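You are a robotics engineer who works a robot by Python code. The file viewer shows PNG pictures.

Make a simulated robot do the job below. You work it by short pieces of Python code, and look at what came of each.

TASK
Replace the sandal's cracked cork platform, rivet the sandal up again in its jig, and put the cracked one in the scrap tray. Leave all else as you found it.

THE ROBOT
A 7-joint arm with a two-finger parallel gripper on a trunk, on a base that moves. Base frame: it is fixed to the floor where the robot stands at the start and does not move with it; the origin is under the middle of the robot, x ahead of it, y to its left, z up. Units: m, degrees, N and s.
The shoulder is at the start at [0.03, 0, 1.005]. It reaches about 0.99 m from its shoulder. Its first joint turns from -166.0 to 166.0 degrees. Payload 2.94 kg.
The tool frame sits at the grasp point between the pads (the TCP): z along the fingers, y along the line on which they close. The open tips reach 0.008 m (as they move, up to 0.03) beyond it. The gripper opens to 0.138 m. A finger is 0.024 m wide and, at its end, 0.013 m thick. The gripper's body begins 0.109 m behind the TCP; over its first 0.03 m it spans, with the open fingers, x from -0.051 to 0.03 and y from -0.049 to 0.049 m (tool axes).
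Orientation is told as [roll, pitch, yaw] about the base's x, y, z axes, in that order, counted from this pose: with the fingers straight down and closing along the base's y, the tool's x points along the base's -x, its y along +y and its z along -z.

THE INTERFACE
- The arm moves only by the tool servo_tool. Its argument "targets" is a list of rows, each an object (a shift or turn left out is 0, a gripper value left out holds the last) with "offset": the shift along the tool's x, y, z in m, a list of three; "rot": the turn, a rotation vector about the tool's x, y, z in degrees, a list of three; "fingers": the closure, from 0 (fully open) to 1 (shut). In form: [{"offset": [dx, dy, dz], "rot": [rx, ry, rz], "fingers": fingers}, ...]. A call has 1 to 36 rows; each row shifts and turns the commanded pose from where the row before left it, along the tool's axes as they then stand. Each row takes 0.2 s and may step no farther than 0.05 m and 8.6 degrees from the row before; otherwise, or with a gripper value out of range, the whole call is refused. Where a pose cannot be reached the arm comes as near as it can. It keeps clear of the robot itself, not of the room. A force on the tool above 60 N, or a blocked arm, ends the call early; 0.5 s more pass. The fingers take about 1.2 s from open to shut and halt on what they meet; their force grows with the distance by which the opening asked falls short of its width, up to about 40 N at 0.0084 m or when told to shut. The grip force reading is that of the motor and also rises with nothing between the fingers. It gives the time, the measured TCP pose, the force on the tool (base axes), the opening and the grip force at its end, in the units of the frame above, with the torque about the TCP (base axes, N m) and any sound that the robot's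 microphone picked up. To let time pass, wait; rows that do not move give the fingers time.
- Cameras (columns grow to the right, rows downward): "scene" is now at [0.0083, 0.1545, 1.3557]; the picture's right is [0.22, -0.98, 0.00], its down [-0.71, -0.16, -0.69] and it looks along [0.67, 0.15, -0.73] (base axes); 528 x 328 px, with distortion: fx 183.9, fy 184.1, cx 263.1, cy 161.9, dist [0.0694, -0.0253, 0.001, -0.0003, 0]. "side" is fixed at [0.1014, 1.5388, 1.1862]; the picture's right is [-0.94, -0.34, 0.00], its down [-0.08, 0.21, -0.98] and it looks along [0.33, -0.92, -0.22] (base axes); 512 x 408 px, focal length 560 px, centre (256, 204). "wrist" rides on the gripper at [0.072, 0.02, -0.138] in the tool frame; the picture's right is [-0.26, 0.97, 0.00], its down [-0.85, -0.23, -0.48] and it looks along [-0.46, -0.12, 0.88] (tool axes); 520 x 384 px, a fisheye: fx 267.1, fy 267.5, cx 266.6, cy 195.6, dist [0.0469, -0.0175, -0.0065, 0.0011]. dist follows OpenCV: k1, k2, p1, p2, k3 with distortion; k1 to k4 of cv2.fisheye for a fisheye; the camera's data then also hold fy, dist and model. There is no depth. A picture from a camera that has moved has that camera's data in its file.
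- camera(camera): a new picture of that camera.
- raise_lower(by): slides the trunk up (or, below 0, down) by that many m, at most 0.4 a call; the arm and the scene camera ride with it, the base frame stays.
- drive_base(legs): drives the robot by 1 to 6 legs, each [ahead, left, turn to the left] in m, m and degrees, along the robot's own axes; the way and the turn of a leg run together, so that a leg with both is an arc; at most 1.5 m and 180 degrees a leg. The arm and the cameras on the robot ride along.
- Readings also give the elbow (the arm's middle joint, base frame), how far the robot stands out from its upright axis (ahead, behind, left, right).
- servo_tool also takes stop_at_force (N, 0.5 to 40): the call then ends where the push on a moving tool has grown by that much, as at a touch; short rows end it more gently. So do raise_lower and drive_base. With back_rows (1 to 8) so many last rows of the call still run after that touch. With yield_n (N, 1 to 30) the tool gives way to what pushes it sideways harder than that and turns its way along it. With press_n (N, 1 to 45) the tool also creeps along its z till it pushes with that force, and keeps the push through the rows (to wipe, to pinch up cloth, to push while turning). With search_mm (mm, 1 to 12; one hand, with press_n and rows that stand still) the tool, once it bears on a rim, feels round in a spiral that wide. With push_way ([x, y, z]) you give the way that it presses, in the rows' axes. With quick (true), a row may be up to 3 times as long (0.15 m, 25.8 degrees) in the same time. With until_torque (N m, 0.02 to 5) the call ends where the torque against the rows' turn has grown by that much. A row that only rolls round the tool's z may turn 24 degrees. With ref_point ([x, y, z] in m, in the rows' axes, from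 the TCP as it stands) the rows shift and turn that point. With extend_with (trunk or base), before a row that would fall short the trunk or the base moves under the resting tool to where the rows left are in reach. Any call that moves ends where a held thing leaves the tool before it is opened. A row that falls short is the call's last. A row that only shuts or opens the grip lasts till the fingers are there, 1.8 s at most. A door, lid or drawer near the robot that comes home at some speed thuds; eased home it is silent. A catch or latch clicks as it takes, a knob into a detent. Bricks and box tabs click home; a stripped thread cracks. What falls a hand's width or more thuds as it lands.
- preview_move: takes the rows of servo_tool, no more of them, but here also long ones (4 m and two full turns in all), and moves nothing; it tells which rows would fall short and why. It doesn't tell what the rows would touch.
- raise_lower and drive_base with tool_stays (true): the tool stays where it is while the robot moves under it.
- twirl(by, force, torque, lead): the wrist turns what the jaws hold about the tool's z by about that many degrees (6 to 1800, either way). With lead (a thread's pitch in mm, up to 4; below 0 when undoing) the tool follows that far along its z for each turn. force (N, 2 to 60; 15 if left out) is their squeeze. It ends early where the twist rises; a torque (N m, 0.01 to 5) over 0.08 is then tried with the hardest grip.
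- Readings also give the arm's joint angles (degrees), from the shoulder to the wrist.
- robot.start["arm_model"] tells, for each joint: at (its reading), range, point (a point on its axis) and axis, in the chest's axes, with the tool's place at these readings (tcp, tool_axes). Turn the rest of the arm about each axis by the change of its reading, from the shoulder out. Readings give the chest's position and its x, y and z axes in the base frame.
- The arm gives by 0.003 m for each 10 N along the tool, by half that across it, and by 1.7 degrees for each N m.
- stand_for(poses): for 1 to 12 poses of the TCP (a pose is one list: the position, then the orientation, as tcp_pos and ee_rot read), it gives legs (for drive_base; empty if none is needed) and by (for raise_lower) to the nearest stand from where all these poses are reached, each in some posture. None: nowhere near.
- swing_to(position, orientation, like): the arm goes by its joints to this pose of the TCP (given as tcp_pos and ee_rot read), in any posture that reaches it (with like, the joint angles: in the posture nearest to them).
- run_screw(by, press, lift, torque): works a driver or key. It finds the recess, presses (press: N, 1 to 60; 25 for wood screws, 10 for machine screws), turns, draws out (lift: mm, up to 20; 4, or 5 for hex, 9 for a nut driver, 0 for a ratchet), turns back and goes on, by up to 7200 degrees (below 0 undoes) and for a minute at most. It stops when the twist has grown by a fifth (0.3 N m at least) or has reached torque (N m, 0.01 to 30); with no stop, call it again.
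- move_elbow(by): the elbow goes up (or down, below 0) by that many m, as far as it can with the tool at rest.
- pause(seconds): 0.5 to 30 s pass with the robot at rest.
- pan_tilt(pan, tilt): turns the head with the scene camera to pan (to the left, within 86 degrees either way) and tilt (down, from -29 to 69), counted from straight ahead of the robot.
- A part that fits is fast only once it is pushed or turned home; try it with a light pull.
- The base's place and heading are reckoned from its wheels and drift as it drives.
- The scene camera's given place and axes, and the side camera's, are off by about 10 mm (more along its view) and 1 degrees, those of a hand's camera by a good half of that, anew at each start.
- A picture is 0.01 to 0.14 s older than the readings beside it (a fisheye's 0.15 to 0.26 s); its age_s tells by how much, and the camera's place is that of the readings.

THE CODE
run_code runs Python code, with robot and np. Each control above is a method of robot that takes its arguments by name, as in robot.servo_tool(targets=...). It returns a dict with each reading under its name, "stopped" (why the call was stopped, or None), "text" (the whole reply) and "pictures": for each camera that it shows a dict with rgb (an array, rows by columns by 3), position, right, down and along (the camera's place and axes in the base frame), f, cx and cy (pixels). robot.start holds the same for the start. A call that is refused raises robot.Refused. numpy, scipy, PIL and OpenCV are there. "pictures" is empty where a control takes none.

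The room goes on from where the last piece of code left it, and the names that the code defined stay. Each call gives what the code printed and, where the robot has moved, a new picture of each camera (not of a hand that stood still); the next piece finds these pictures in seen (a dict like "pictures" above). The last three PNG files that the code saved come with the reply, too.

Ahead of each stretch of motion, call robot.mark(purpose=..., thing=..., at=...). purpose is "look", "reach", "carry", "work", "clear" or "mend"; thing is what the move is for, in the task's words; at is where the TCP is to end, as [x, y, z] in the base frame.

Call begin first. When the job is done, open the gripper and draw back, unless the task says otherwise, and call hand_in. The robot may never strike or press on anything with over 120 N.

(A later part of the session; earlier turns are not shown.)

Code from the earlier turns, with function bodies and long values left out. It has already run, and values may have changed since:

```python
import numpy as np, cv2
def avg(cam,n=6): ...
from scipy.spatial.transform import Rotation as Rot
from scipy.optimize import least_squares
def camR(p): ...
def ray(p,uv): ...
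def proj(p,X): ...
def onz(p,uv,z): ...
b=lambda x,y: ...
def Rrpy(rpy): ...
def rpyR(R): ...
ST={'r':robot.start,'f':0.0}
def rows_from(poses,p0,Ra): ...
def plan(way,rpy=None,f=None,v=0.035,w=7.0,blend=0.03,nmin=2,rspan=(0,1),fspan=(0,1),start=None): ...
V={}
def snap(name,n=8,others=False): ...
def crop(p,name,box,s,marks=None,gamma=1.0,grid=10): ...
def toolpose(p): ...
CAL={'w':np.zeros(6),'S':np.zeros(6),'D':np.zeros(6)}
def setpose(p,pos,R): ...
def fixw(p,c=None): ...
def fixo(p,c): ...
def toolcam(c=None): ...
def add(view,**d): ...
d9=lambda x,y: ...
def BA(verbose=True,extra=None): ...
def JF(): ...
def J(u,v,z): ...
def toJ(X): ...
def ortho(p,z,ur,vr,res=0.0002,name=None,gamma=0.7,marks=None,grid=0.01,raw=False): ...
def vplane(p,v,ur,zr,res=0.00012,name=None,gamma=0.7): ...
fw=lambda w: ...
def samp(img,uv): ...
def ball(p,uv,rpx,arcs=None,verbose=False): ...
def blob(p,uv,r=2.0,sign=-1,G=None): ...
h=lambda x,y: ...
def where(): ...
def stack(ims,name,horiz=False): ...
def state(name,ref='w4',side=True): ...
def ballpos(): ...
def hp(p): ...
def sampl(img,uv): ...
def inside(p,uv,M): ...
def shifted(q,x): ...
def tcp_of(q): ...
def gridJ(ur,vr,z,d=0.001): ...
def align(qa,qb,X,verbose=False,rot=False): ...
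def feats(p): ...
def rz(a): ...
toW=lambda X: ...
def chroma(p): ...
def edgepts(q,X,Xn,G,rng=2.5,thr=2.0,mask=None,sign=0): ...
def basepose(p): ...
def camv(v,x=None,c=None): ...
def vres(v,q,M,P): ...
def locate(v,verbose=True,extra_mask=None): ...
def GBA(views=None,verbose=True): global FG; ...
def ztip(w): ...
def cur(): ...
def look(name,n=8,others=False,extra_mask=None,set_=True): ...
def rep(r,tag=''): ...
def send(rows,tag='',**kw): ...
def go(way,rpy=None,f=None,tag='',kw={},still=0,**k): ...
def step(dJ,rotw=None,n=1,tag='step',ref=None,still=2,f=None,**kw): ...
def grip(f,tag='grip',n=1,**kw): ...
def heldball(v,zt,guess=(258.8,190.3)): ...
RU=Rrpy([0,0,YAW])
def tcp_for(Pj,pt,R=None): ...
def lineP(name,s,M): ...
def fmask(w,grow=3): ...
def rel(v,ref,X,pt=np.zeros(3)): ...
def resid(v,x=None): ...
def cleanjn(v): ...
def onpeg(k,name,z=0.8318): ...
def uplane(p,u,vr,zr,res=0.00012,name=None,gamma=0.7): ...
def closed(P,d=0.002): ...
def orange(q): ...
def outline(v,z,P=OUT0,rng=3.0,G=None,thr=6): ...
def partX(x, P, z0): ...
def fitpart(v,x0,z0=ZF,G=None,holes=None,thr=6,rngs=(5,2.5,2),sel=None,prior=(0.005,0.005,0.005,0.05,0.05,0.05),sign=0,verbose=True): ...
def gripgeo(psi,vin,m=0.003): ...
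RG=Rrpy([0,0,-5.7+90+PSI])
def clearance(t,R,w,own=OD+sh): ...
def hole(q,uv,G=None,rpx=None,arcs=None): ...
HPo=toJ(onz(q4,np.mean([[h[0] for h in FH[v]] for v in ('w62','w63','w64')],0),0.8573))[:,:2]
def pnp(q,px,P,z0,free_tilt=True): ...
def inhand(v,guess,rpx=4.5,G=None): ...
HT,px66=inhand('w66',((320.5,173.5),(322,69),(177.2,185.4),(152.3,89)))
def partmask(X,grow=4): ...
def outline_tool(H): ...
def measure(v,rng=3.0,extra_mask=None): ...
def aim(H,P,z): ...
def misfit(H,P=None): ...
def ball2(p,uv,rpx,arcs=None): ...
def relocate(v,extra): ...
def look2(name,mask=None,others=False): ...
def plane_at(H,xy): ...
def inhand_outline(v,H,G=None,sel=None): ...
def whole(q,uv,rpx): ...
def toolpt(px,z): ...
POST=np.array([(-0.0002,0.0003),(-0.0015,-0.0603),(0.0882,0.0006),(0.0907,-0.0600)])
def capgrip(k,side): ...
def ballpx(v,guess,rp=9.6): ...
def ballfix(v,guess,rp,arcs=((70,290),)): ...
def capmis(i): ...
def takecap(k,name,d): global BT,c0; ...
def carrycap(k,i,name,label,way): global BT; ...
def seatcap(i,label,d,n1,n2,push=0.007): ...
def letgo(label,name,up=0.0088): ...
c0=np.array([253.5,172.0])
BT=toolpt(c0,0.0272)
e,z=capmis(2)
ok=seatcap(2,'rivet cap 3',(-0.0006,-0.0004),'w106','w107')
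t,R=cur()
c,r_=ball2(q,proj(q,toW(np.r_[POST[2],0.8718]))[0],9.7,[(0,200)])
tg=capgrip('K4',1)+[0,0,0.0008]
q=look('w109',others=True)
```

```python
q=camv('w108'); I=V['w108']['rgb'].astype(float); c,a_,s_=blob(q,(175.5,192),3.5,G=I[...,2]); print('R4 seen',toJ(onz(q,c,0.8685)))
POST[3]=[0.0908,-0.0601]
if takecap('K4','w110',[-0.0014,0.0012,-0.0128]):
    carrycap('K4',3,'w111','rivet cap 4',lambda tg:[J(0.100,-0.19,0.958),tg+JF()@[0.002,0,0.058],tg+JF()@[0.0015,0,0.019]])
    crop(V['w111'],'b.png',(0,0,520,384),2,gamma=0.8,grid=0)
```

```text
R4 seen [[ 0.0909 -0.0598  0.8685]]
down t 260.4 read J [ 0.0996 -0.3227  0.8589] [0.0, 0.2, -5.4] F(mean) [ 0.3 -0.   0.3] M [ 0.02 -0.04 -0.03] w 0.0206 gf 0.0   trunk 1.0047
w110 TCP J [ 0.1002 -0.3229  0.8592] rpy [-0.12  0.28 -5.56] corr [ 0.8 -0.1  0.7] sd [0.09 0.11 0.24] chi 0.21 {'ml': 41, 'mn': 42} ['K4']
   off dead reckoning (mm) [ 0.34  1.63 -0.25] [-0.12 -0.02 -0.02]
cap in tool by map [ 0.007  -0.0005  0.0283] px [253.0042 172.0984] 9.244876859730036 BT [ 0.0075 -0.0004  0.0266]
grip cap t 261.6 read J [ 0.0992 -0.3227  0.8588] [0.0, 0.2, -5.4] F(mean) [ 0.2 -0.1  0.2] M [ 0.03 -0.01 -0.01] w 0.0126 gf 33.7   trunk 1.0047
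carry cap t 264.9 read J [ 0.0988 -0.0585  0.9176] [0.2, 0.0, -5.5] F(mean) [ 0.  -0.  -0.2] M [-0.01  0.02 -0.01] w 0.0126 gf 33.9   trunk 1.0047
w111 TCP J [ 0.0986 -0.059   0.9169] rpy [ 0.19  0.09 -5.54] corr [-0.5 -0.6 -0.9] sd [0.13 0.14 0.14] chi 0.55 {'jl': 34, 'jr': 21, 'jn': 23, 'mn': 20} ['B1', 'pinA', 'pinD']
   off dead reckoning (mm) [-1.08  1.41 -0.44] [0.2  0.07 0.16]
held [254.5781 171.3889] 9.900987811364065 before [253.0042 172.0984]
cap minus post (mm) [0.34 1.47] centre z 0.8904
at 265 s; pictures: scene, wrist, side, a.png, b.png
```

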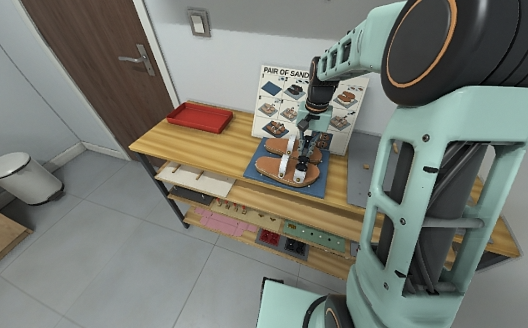

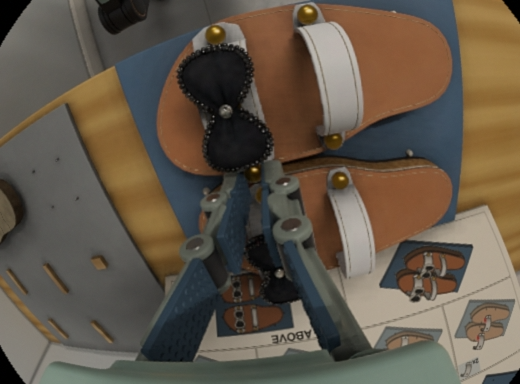

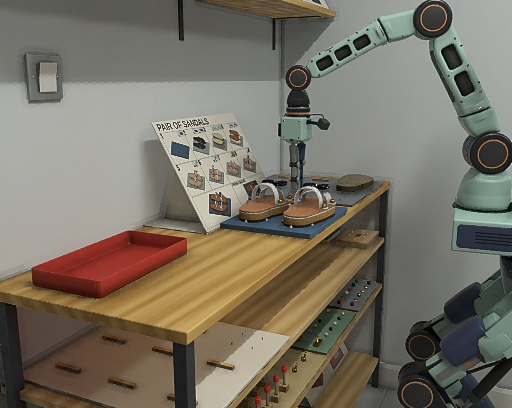

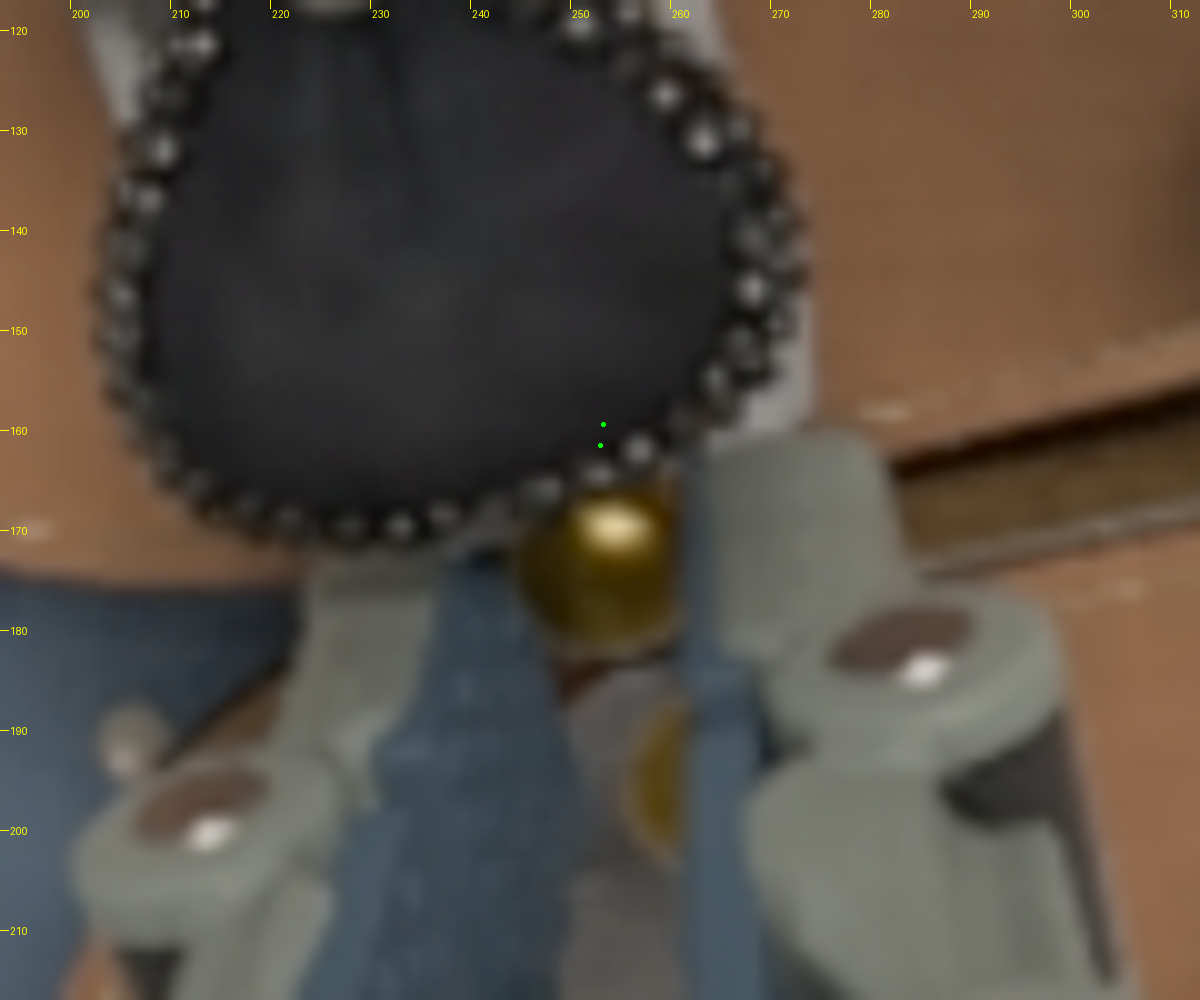

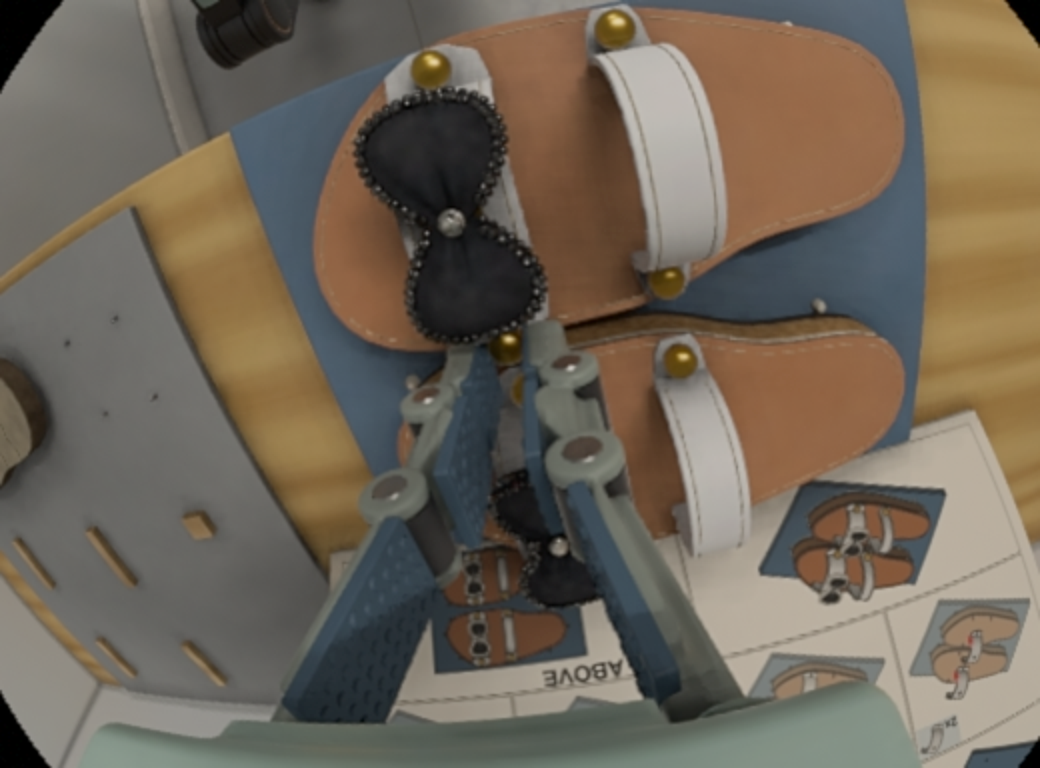

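```python
c0=np.array([253.7,172.5]); BT=toolpt(c0,0.0263); BT[1]=0.0002; POST[3]=[0.0908,-0.0600]; print(BT); e,z=capmis(3)
r=step([-(e[0]-0.0002),-(e[1]-0.0008),0.8788-z],n=4,tag='ease down',still=3,stop_at_force=3)
q=look('w112'); e,z=capmis(3)
```

```text
[0.0072 0.0002 0.0263]
cap minus post (mm) [0.62 1.27] centre z 0.8906
ease down t 266.5 read J [ 0.097  -0.061   0.9048] [-0.3, 0.0, -5.5] F(mean) [ 0.  -0.   0.1] M [ 0.02  0.02 -0.02] w 0.0126 gf 34.1   trunk 1.0047
w112 TCP J [ 0.0982 -0.0605  0.9043] rpy [-0.32 -0.1  -5.54] corr [ 1.   0.3 -0.7] sd [0.12 0.12 0.13] chi 0.46 {'jl': 34, 'jr': 21, 'jn': 16, 'mn': 18} ['B1', 'pinA', 'pinD']
   off dead reckoning (mm) [-0.05 -1.   -0.82] [-0.52 -0.14 -0.01]
cap minus post (mm) [ 0.24 -0.43] centre z 0.878
at 267 s; pictures: scene, wrist, side
```

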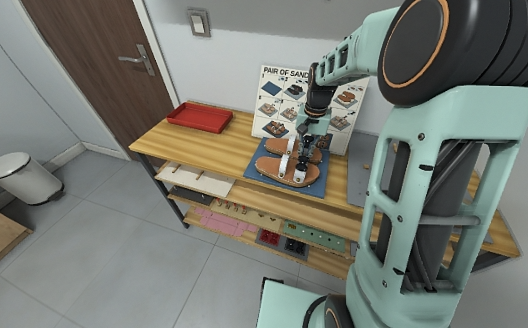

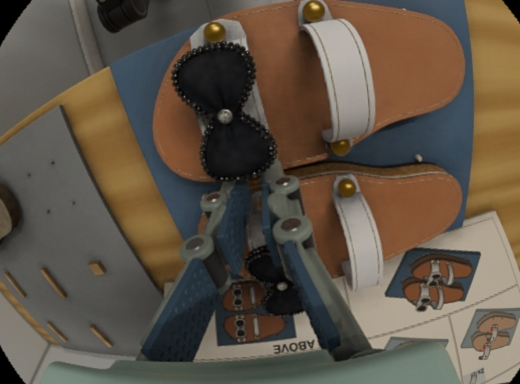

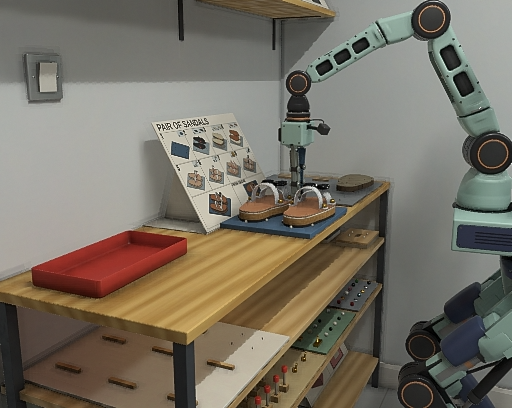

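```python
try:
    ok=seatcap(3,'rivet cap 4',(0,0),'w113','w114'); print(ok)
except Exception as e: print('ERR',e,ST['r']['text'][-200:])
```

```text
onto post t 268.3 read J [ 0.0979 -0.0596  0.8993] [-0.2, 0.1, -5.5] F [-2.  -0.4  2.3] M [0.01 0.14 0.03] w 0.0126 gf 34.1   trunk 1.0047
w113 TCP J [ 0.0983 -0.0601  0.898 ] rpy [-0.21  0.11 -5.59] corr [ 0.4 -1.2 -0.3] sd [0.13 0.13 0.13] chi 0.54 {'jl': 34, 'jr': 21, 'jn': 15, 'mn': 16} ['B1', 'pinA', 'pinD']
   off dead reckoning (mm) [0.16 0.35 1.23] [ 0.13  0.19 -0.04]
cap minus post (mm) [ 0.31 -0.03] centre z 0.8718
press t 270.0 read J [ 0.0979 -0.0596  0.8993] [-0.2, -0.1, -5.5] F(mean) [-3.  -0.3 17. ] M [0.   0.2  0.04] w 0.0126 gf 34.2  ['heard: snap'] trunk 1.0058
w114 TCP J [ 0.0983 -0.0599  0.8977] rpy [-0.2  -0.15 -5.54] corr [ 0.1 -0.3 -1.1] sd [0.12 0.12 0.13] chi 0.49 {'jl': 34, 'jr': 21, 'jn': 15, 'mn': 16} ['B1', 'pinA', 'pinD']
   off dead reckoning (mm) [0.53 0.2  6.64] [-0.01 -0.25  0.05]
cap minus post (mm) [0.36 0.17] centre z 0.8714
held (array([254.8987, 174.348 ]), np.float64(10.168190495969592))
True
at 270 s; pictures: scene, wrist, side
```

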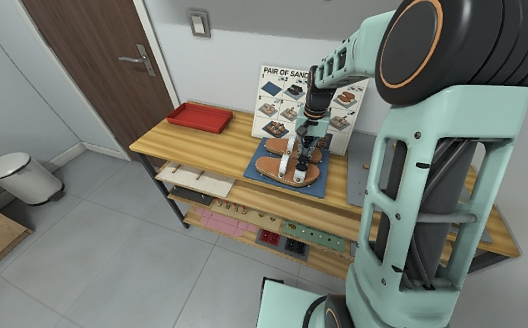

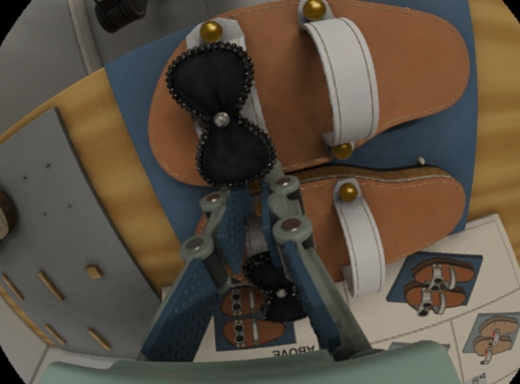

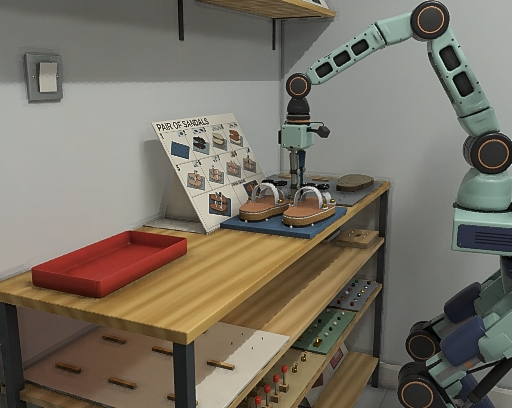

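```python
F=letgo('rivet cap 4','w115',up=0.0112); t,R=cur()
r=go([t+JF()@[0.001,0,0.058]],None,tag='rise',v=0.03,still=3)
q=look('w116',others=True)
crop(V['w116'],'a.png',(90,0,450,300),3.6,gamma=0.7,grid=20)
crop(V['w116']['D'],'c.png',(230,170,350,240),11,gamma=0.7,grid=0)
for i in range(4):
    try:
        c,r_=ball2(q,proj(q,toW(np.r_[POST[i],0.8718]))[0],0.0064*267/np.linalg.norm(toW(np.r_[POST[i],0.8718])[0]-q['position'])); print(i,'cap seen at',toJ(onz(q,c,0.8718)),r_)
    except Exception as e: print(i,e)
```

```text
unload and tug t 271.3 read J [ 0.097  -0.06    0.9002] [-0.3, -0.1, -5.5] F(mean) [ 0.5 -0.7 -1.8] M [-0.01 -0.07  0.04] w 0.0126 gf 33.6   trunk 1.0045
release t 272.1 read J [ 0.0963 -0.0592  0.9009] [0.2, -0.1, -5.5] F(mean) [ 0.1 -0.1 -0.4] M [0.03 0.   0.01] w 0.0207 gf 0.0   trunk 1.0045
w115 TCP J [ 0.0968 -0.0588  0.9004] rpy [ 0.17 -0.02 -5.56] corr [0.3 0.1 0. ] sd [0.12 0.12 0.13] chi 0.58 {'jl': 34, 'jr': 21, 'jn': 17, 'mn': 16} ['B1', 'B2', 'pinA', 'pinD']
   off dead reckoning (mm) [-1.46  1.09 -8.45] [ 0.38  0.09 -0.01]
rise t 273.4 read J [ 0.0981 -0.0578  0.9597] [0.2, -0.1, -5.5] F(mean) [0.  0.  0.4] M [-0.    0.04 -0.03] w 0.0207 gf 0.6   trunk 1.0045
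w116 TCP J [ 0.0996 -0.0581  0.9597] rpy [ 0.17 -0.02 -5.49] corr [ 0.9 -0.6 -0.2] sd [0.15 0.15 0.17] chi 0.43 {'jl': 35, 'jr': 21, 'jn': 26, 'mn': 31} ['B1', 'B2', 'pinA', 'pinD']
   off dead reckoning (mm) [1.74 0.75 1.27] [-0.    0.    0.07]
0 cap seen at [[-0.0001  0.0003  0.8718]] 6.845824830056727
1 cap seen at [[-0.0019 -0.0598  0.8718]] 6.754431777169579
2 cap seen at [[0.0884 0.0005 0.8718]] 6.469415603591452
3 cap seen at [[ 0.0901 -0.0595  0.8718]] 6.429166198649297
at 273 s; pictures: scene, wrist, side, a.png, c.png
```

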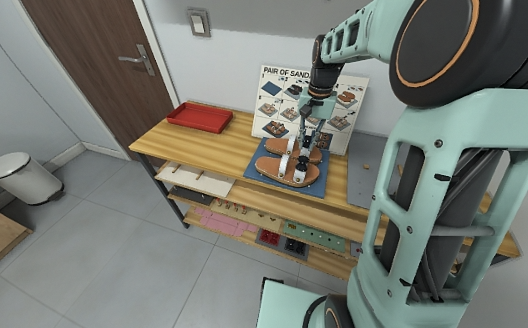

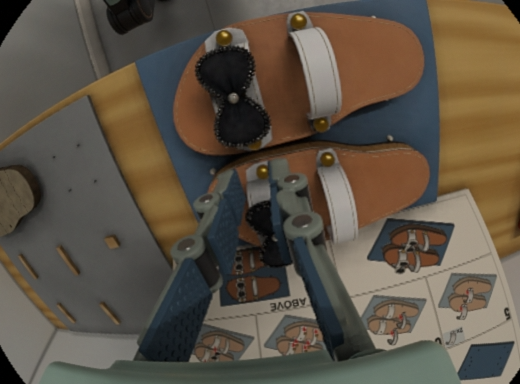

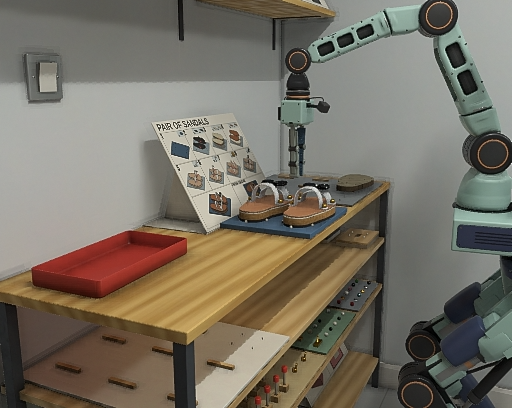

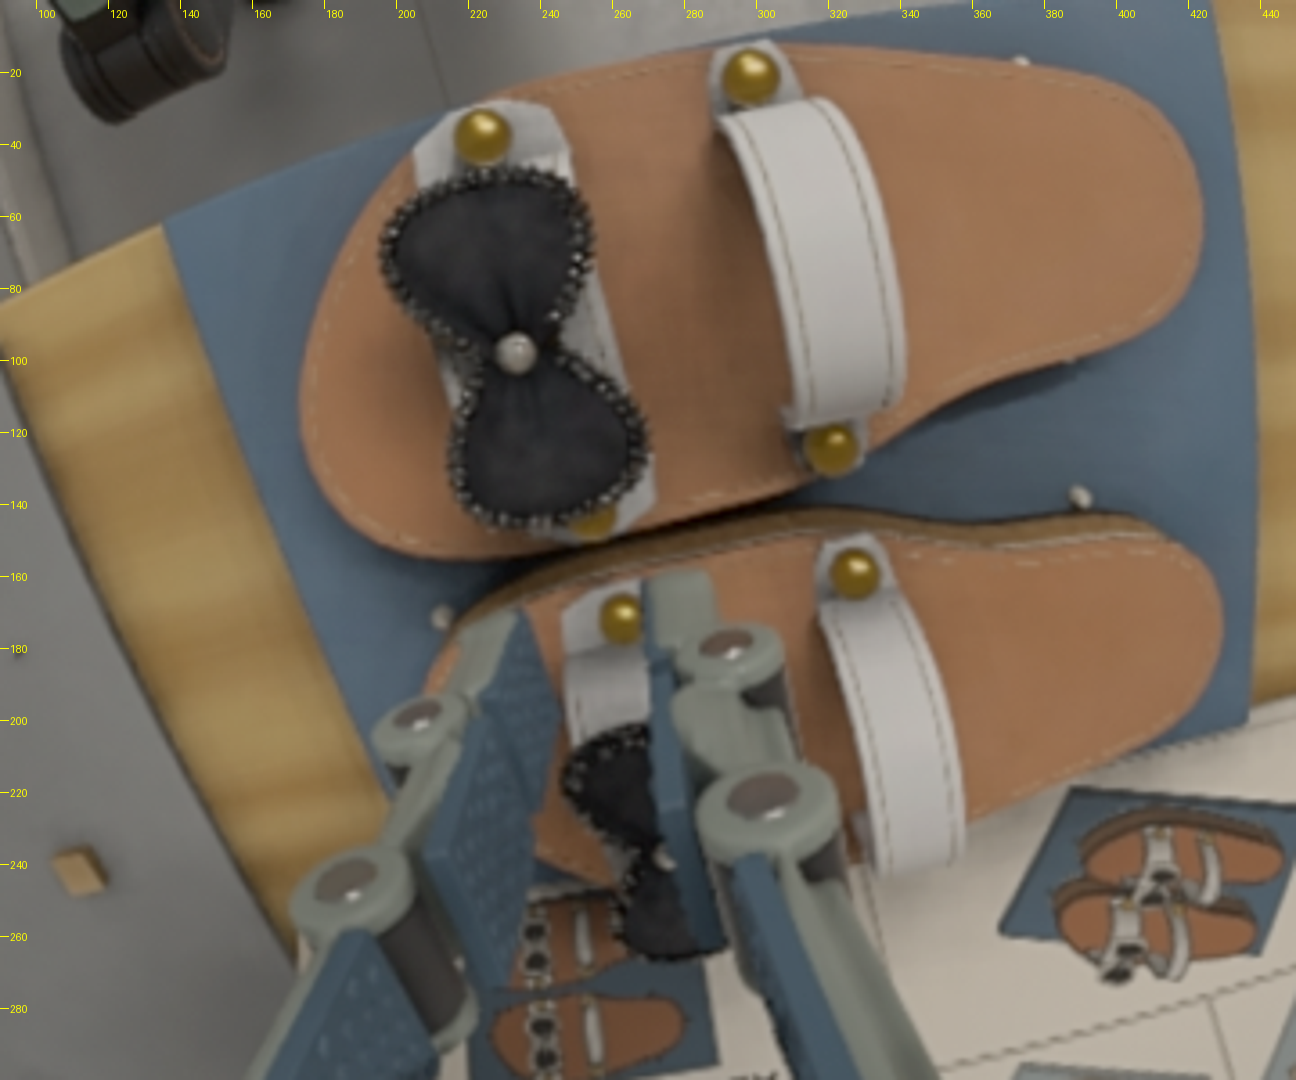

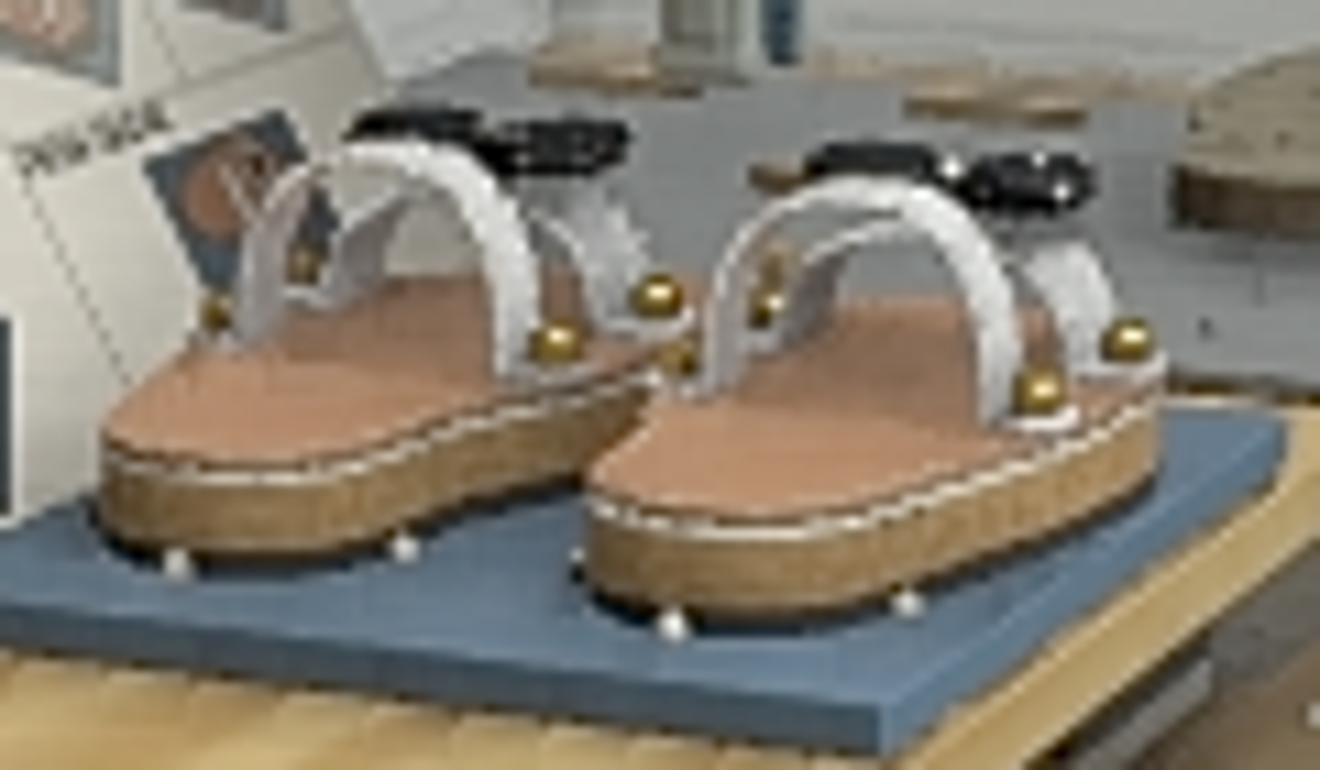

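```python
print(CAL.keys()); S=avg('scene',8); D=avg('side',8)
crop(S,'a.png',(120,85,345,210),6,gamma=0.8)
crop(D,'b.png',(0,195,260,350),5.2,gamma=0.8)
crop(S,'c.png',(0,0,528,328),2.5,gamma=0.8,grid=0)
print({k:S[k] for k in ('position',)},ST['r']['text'])
```

```text
dict_keys(['w', 'S', 'D'])
{'position': array([0.0083, 0.1545, 1.3561])} time_s: 273.4
tcp_pos: [0.5029, 0.1087, 0.9597]
ee_rot: [0.2, -0.1, -5.5]
wrist_force: [0.1, 0.4, 1.3]
mean force: [0.05, 0.04, 0.36]
moment: [0.0, 0.04, -0.03]
grip_width: 0.0207
grasp_force: 0.6
joint angles: [-11.7, 19.0, 1.4, 93.6, -0.4, 67.3, 18.7]
elbow: [0.175, 0.0321, 1.3359]
joints allow a turn about the tool's z of: [160.0, -200.0]
trunk travel left (down, up): [-0.226, 0.228]
robot x, y, heading: [-0.0021, -0.0021, 0.0]
stands out: [0.556, 0.283, 0.283, 0.283]
chest position: [-0.0005, -0.0001, 1.0045]
chest axes: [[1.0, 0.0, 0.0], [0.0, 1.0, 0.0], [0.0, 0.0, 1.0]]
head pan, tilt: [12.4, 46.6]
at 273 s; pictures: a.png, b.png, c.png
```

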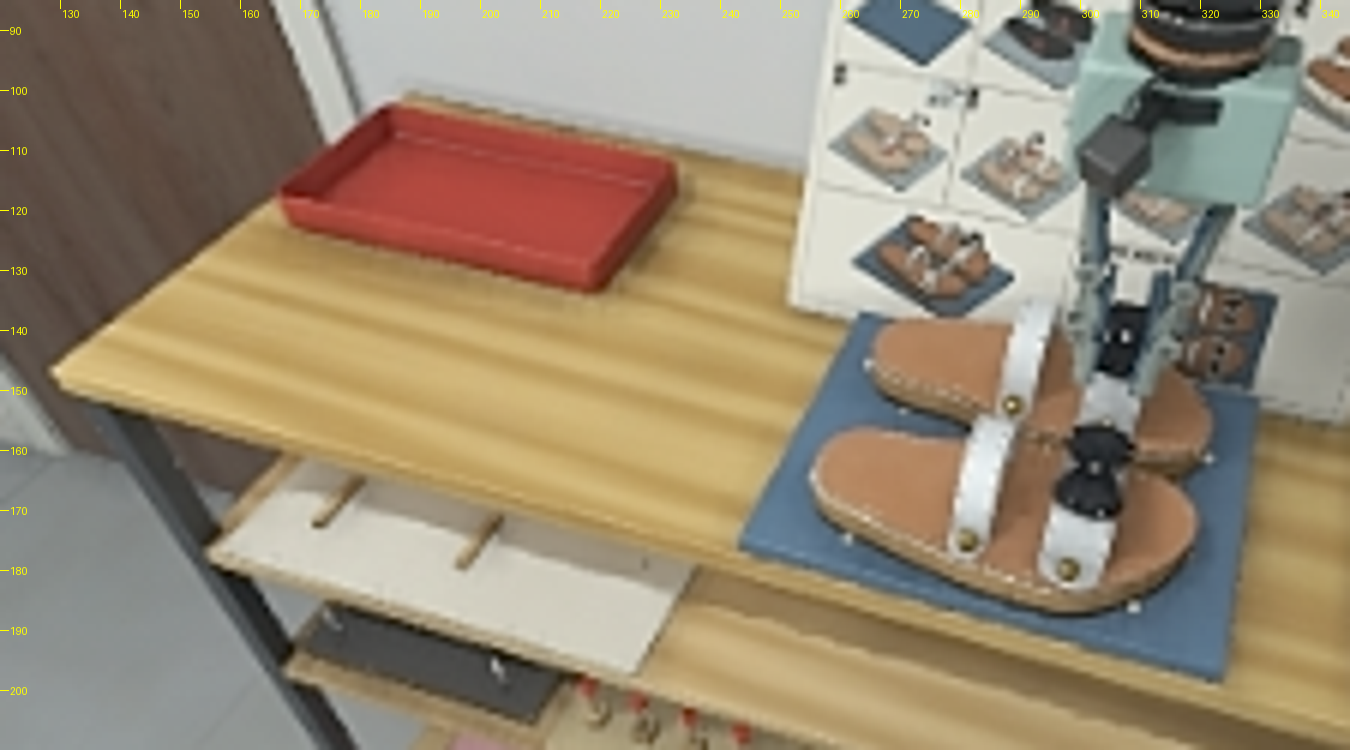

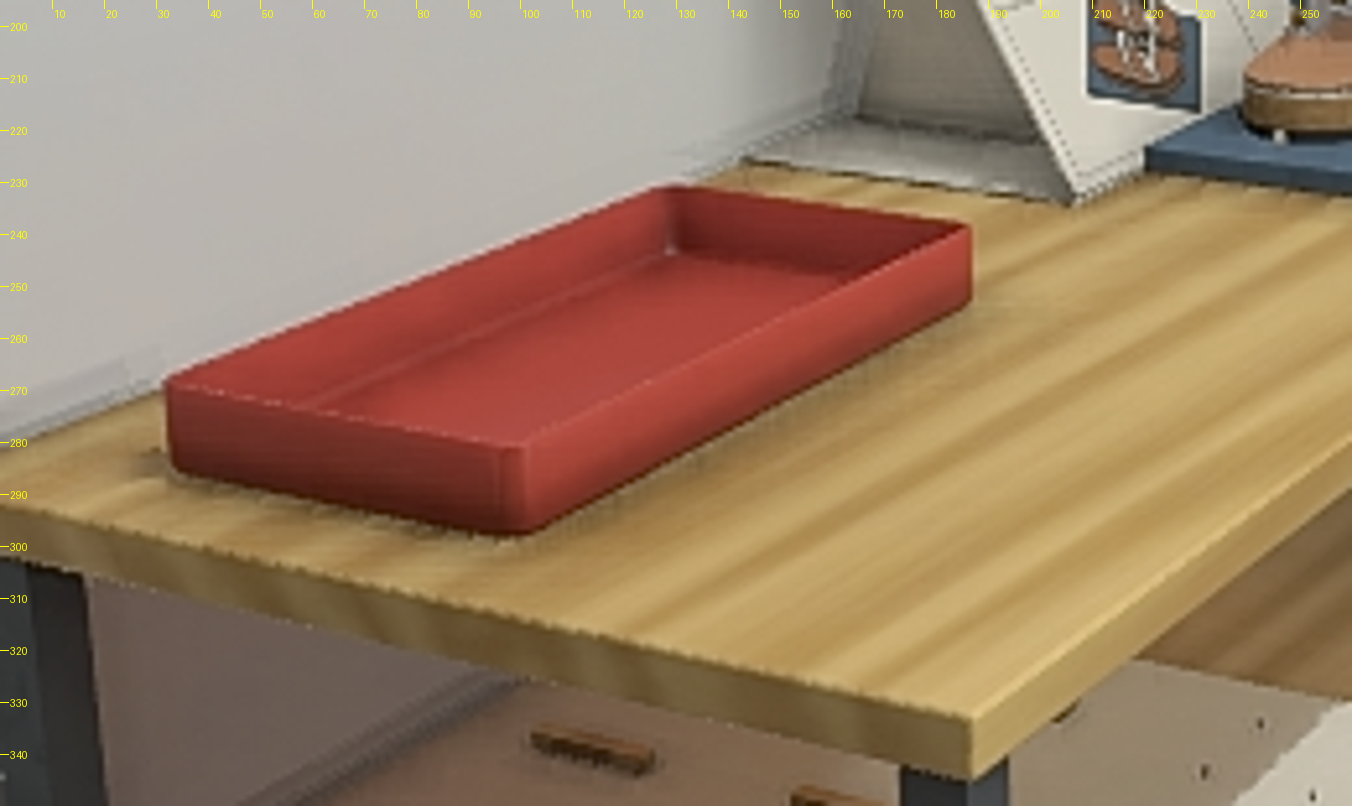

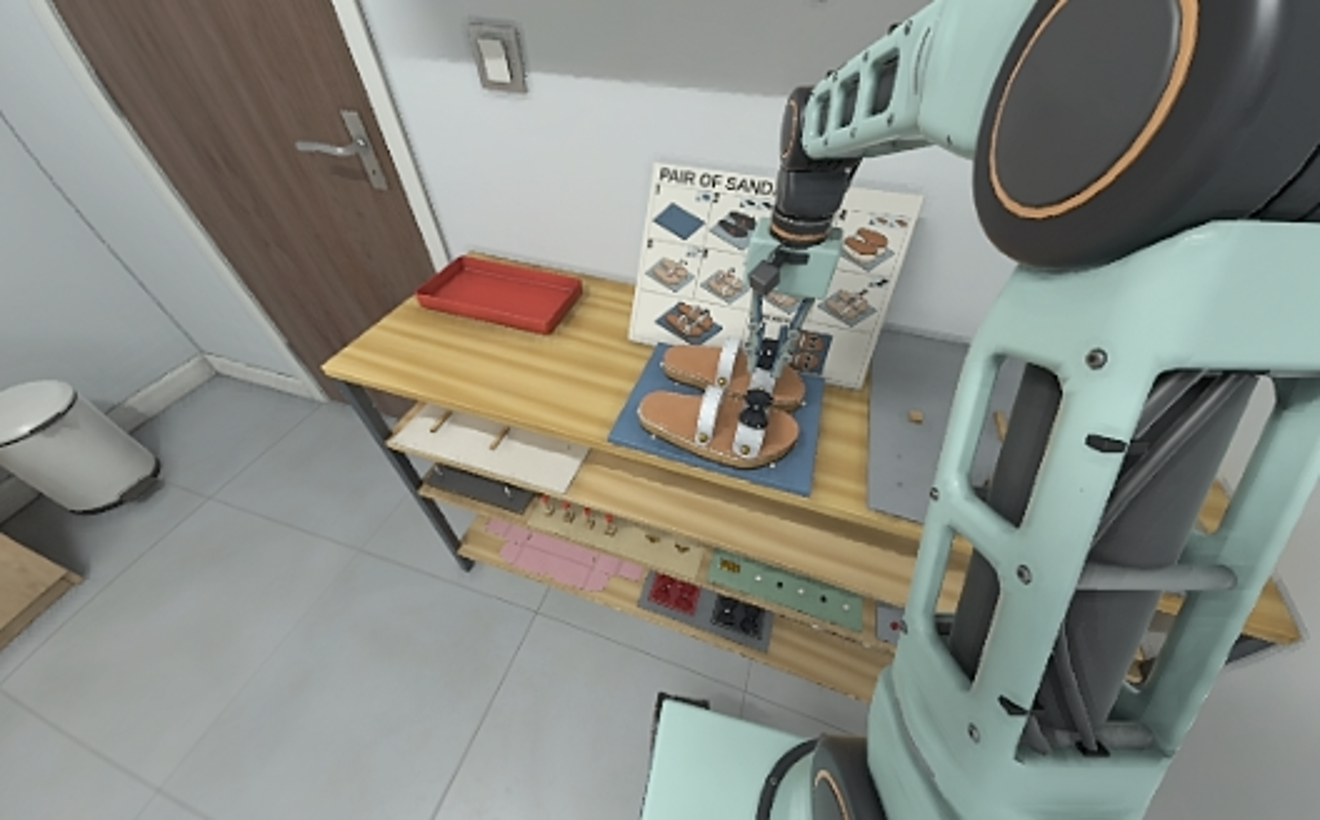

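```python
KS=[((243.3,176.0),(-0.0156,0.1425,0.835)),((323.7,198),(-0.0156,-0.157,0.835)),((263.3,137),(0.226,0.1425,0.835)),((329.7,151),(0.226,-0.157,0.835)),((281.2,175),(0,0.0003,0.8718)),((298,179.8),(-0.0019,-0.0598,0.8718)),((288.7,152.5),(0.1214,0.0005,0.8719))]
KD=[((324.5,205.5),(0,0.0003,0.8718)),((332.8,200.9),(-0.0019,-0.0598,0.8718)),((280.5,201.2),(0.1214,0.0005,0.8719)),((290,196.9),(0.1191,-0.0589,0.8718)),((310.2,234.5),(-0.0156,0.1425,0.835)),((220.2,223),(0.226,0.1425,0.835)),((346.5,208.5),(-0.0156,-0.157,0.835))]
TS=[((184.3,101.8),(1,1,1)),((233.3,112),(1,-1,1)),((219,129),(-1,-1,1)),((165.8,117),(-1,1,1)),((219,134),(-1,-1,0))]
TD_=[((128,230.3),(1,-1,1)),((187.3,238),(-1,-1,1)),((99,280.5),(-1,1,1)),((31,268.3),(1,1,1)),((99,298.5),(-1,1,0)),((187,252.5),(-1,-1,0)),((32,285.5),(1,1,0))]
def adj(p,x): return setpose(p,p['position']+x[:3],Rot.from_rotvec(x[3:]).as_matrix()@camR(p))
def corner(y,c): 
    a=y[5]; d=np.array([c[0]*y[2],c[1]*y[3]]); return np.r_[y[:2]+np.array([[np.cos(a),-np.sin(a)],[np.sin(a),np.cos(a)]])@d,0.821+c[2]*y[4]]
def f(x):
    a,b=adj(S,x[:6]),adj(D,x[6:12]); y=x[12:18]; r=list(x[:12]/np.tile([.01,.01,.01,.017,.017,.017],2))
    for cam,K,T in((a,KS,TS),(b,KD,TD_)):
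        for px,X in K: r+=list((proj(cam,toW(np.array(X)))[0]-px)/0.5)
        for px,c in T: r+=list((proj(cam,toW(corner(y,c)))[0]-px)/1.0)
    Xb=toW(np.r_[x[18:20],0.821]); r+=list((proj(a,Xb)[0]-(128.7,146.5))/0.7)+list((proj(b,Xb)[0]-(187,333))/0.7)
    return np.array(r)
s=least_squares(f,np.r_[np.zeros(12),0.27,0.5,0.08,0.14,0.03,0,-0.016,0.65],x_scale=1e-2); sd=np.sqrt(np.diag(np.linalg.inv(s.jac.T@s.jac)))
TRAY=s.x[12:18].copy(); CS,CD=s.x[:6].copy(),s.x[6:12].copy(); print('tray centre, half sizes, height, yaw',TRAY,sd[12:18],'bench corner',s.x[18:],'rms',np.sqrt(np.mean(s.fun**2)))
print('tray centre base',J(TRAY[0],TRAY[1],0.83))
tt=J(TRAY[0]-0.005,TRAY[1]+0.018,0.85)
print(robot.stand_for(poses=[[*map(float,tt),0,0,94.3],[*map(float,tt+[0,0,0.1]),0,0,94.3]]))
```

```text
tray centre, half sizes, height, yaw [0.2683 0.4926 0.0776 0.1424 0.033  0.0102] [0.0027 0.0027 0.0011 0.0013 0.0013 0.0081] bench corner [-0.0151  0.6792] rms 0.6638686113095011
tray centre base [0.7269 0.6395 0.83  ]
{'stopped': None, 'text': 'legs: [[0.15, 0.75, 0.0]]\nby: 0.1', 'legs': [[0.15, 0.75, 0.0]], 'by': 0.1, 'pictures': {}}
at 273 s; pictures: scene, wrist, side
```

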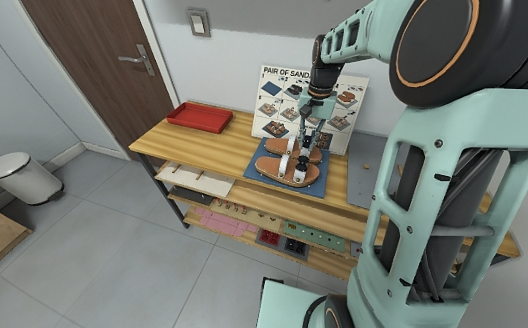

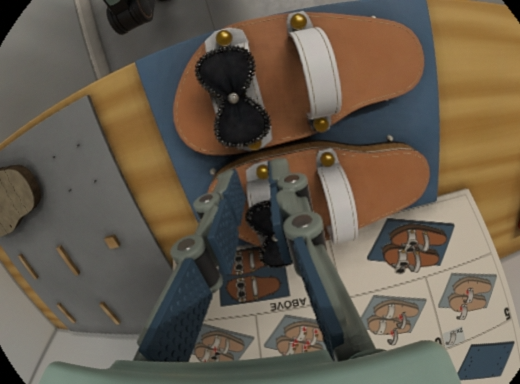

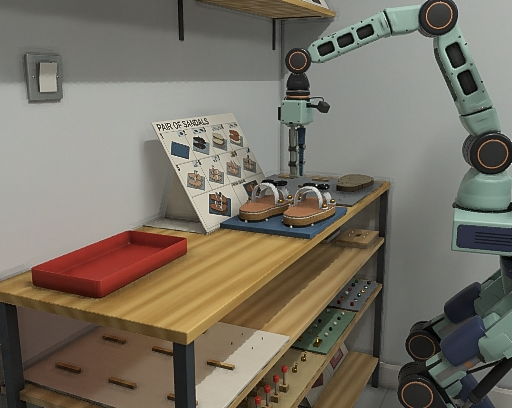

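```python
Sa,Da=adj(S,CS),adj(D,CD)
print('floor things',[onz(Sa,np.array(p),0)[0].round(2) for p in ((32,232),(0,262),(60,195),(186,227))])
def onu(p,px,u):
    d=ray(p,np.array(px,float))[0]@JF(); o=toJ(p['position']); return (o+d*(u-o[0])/d[0]).round(3)
print('bench back edge',toJ(onz(Da,np.array([(143,225),(0,280)],float),0.821)))
print('wall things',[onu(Da,p,0.39) for p in ((180,40),(180,0),(272,50),(272,20),(45,75))])
t,R=cur(); tg=J(0.0570,-0.4700,0.8645)
robot.mark(purpose='reach',thing='cracked cork platform',at=[float(x) for x in tg])
r=go([J(0.085,-0.16,0.96),tg+[0,0,0.06],tg+[0,0,0.021]],RG,fw(0.116),tag='to cracked platform',blend=0.04,v=0.04,w=8.3,rspan=(0.0,0.9),fspan=(0.25,0.85),still=3)
q=look('w117',others=True)
H117,px117=inhand('w117',proj(q,toW(np.c_[HPo,[0.8533]*4])),rpx=4,G=V['w117']['rgb'][...,1].astype(float))
crop(V['w117'],'a.png',(0,0,520,384),2.2,gamma=0.8,grid=20,marks=px117)
crop(V['w117']['D'],'c.png',(230,160,390,240),8,gamma=0.7,grid=0)
```

```text
floor things [array([0.2 , 1.91, 0.  ]), array([-0.02,  1.93,  0.  ]), array([0.51, 2.01, 0.  ]), array([0.47, 0.85, 0.  ])]
bench back edge [[0.419  0.2009 0.821 ]
 [0.4195 0.6423 0.821 ]]
wall things [array([0.39 , 0.048, 1.286]), array([0.39 , 0.043, 1.385]), array([ 0.39 , -0.545,  1.284]), array([ 0.39 , -0.543,  1.385]), array([0.39 , 0.52 , 1.196])]
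to cracked platform t 277.3 read J [ 0.055  -0.4711  0.8873] [-0.3, 0.1, 94.2] F(mean) [ 0.4 -0.3 -0.3] M [ 0.02  0.01 -0.02] w 0.1163 gf 0.1   trunk 1.0045
w117 TCP J [ 0.055  -0.4706  0.8859] rpy [-0.27  0.16 94.27] corr [ 0.2 -0.4 -1.4] sd [0.15 0.88 0.62] chi 0.27 {'ml': 25, 'mn': 39} []
   off dead reckoning (mm) [-2.02 -0.62  0.39] [-0.14 -0.28 -0.03]
w117 holes centre in tool [0.0401 0.0008 0.0338] rot (J axes at RG) [ 0.01  0.15 -0.  ] sd [0.04 0.05 0.13] [0.2  0.21 0.05] res [-0.07  0.02  0.03 -0.04  0.04  0.04  0.01 -0.01]
at 277 s; pictures: scene, wrist, side, a.png, c.png
```

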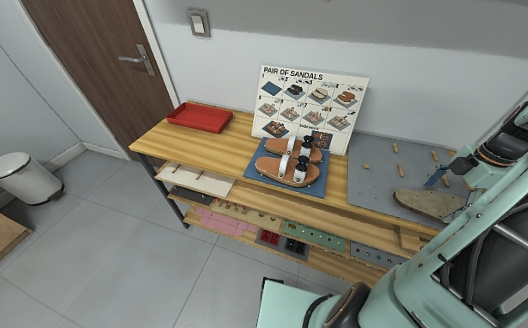

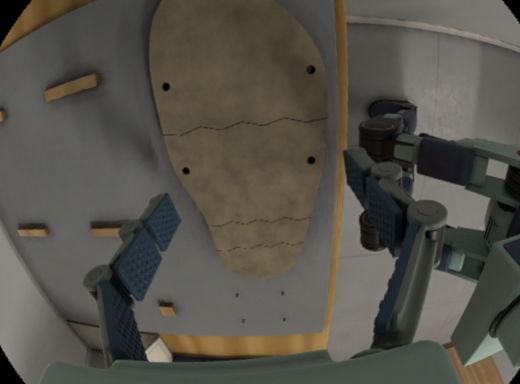

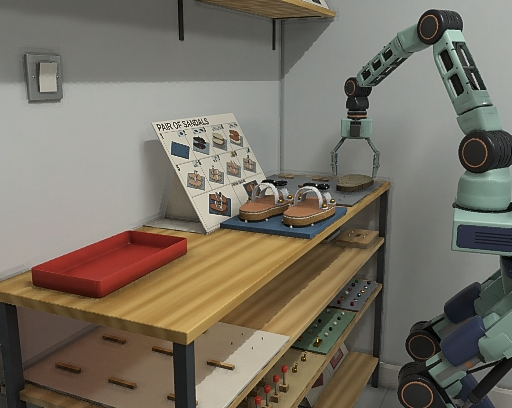

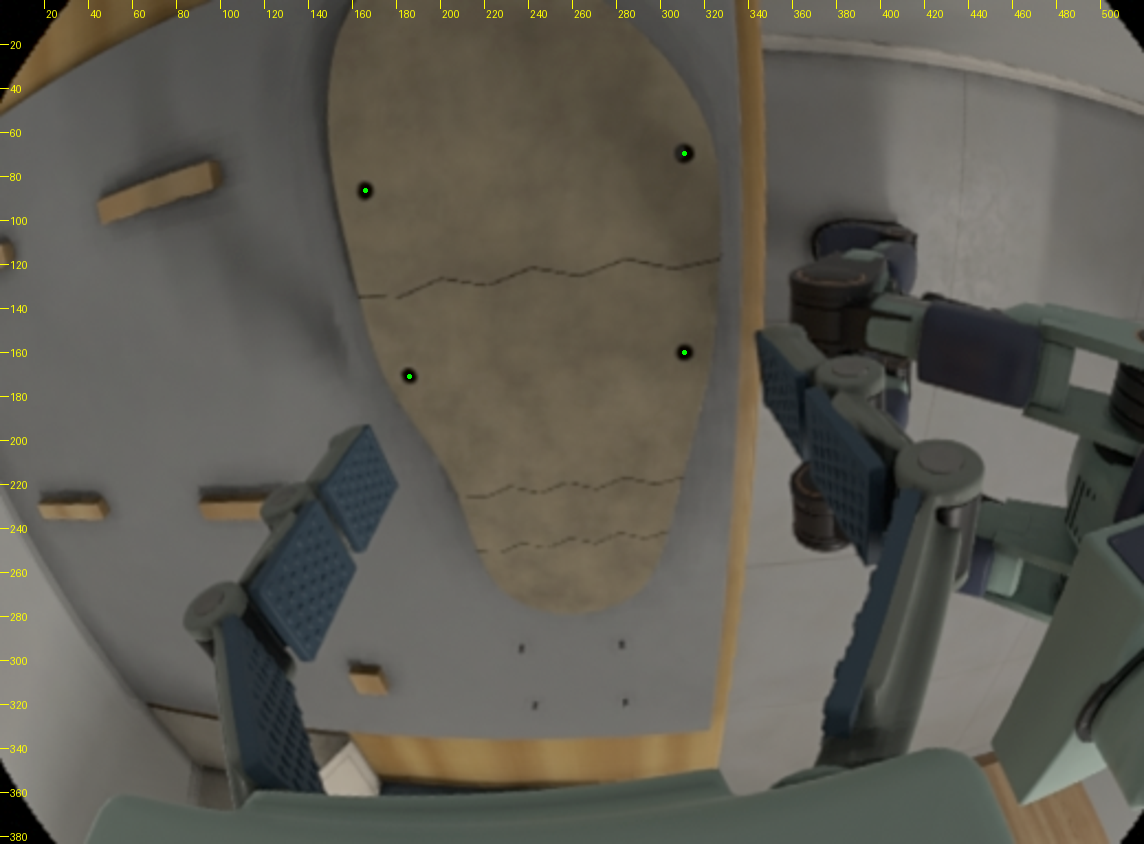

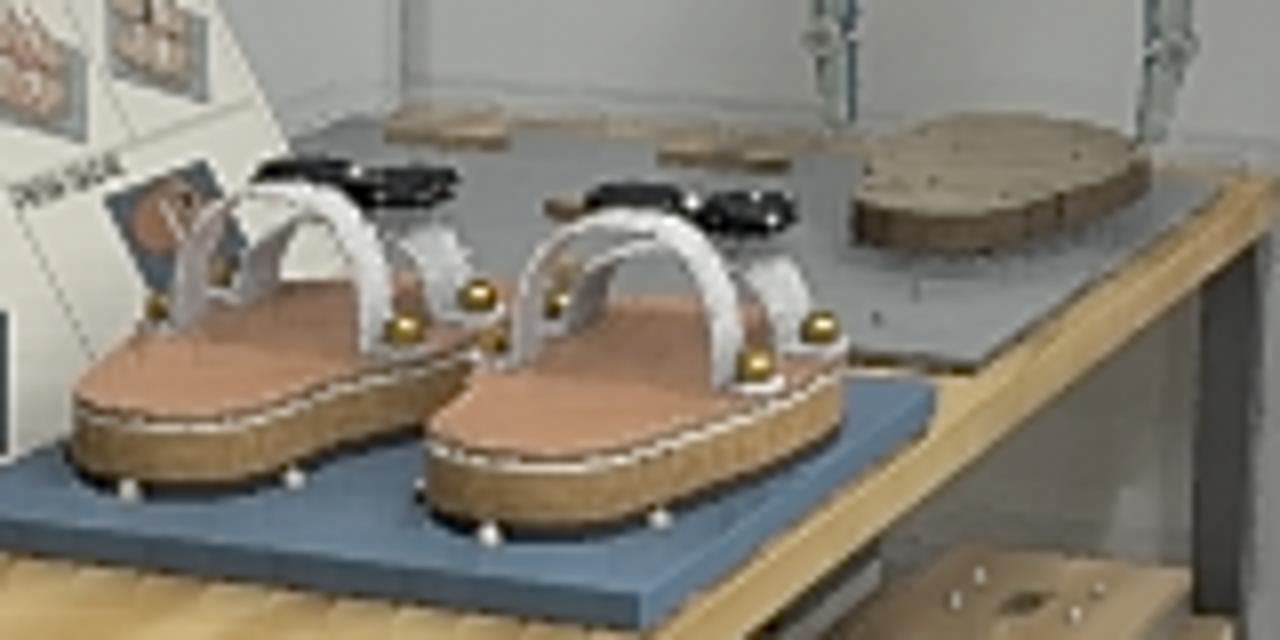

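```python
t,R=cur()
r=go([t+R@[-0.0006,-0.0014,0.0232]],None,tag='down',v=0.014,kw=dict(stop_at_force=4))
if not r['stopped']:
    r=send([{'fingers':fw(0.106)},{'fingers':fw(0.097)},{}],'grip cracked platform')
    tt=J(TRAY[0],TRAY[1]+0.019,0.853)
    robot.mark(purpose='carry',thing='cracked cork platform',at=[float(x) for x in tt])
    t,R=cur()
    r=go([t+[0,0,0.05],J(0.058,-0.40,0.975),J(0.058,-0.25,0.982)],RG,tag='lift',blend=0.03,v=0.035,still=3)
    q=look('w118',others=True,extra_mask=partmask(outline_tool(H117-[0,0,0.023]),6))
    H118,px118=inhand('w118',px66+[-1,-1],rpx=4.4,G=V['w118']['rgb'][...,1].astype(float))
    crop(V['w118'],'a.png',(0,0,520,384),2.2,gamma=0.8,grid=20,marks=px118)
```

```text
down t 278.6 read J [ 0.0566 -0.4714  0.862 ] [-0.3, 0.1, 94.2] F [-0.7 -0.2  0.2] M [-0.    0.01  0.  ] w 0.1163 gf 0.1   trunk 1.0044
grip cracked platform t 279.8 read J [ 0.0555 -0.4713  0.8633] [-0.2, 0.2, 94.3] F(mean) [0.7 0.2 0.8] M [-0.01 -0.17 -0.02] w 0.1057 gf 34.5   trunk 1.0044
lift t 282.7 read J [ 0.0603 -0.2509  0.9825] [0.0, 0.1, 94.3] F(mean) [ 0.1  0.6 -1.1] M [0.01 0.03 0.  ] w 0.1057 gf 34.9   trunk 1.0044
w118 TCP J [ 0.0599 -0.2509  0.9836] rpy [ 0.07  0.18 94.2 ] corr [ 0.1 -0.   1.2] sd [0.29 0.3  0.52] chi 0.8 {'jl': 16, 'jn': 10, 'ml': 7} ['B1', 'pinD']
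   off dead reckoning (mm) [ 1.91 -0.95  1.63] [-0.19  0.05 -0.1 ]
w118 holes centre in tool [0.0401 0.0027 0.01  ] rot (J axes at RG) [0.18 0.42 0.25] sd [0.04 0.04 0.1 ] [0.15 0.17 0.04] res [-0.05  0.01  0.03 -0.04 -0.01  0.01  0.02  0.02]
at 283 s; pictures: scene, wrist, side, a.png
```

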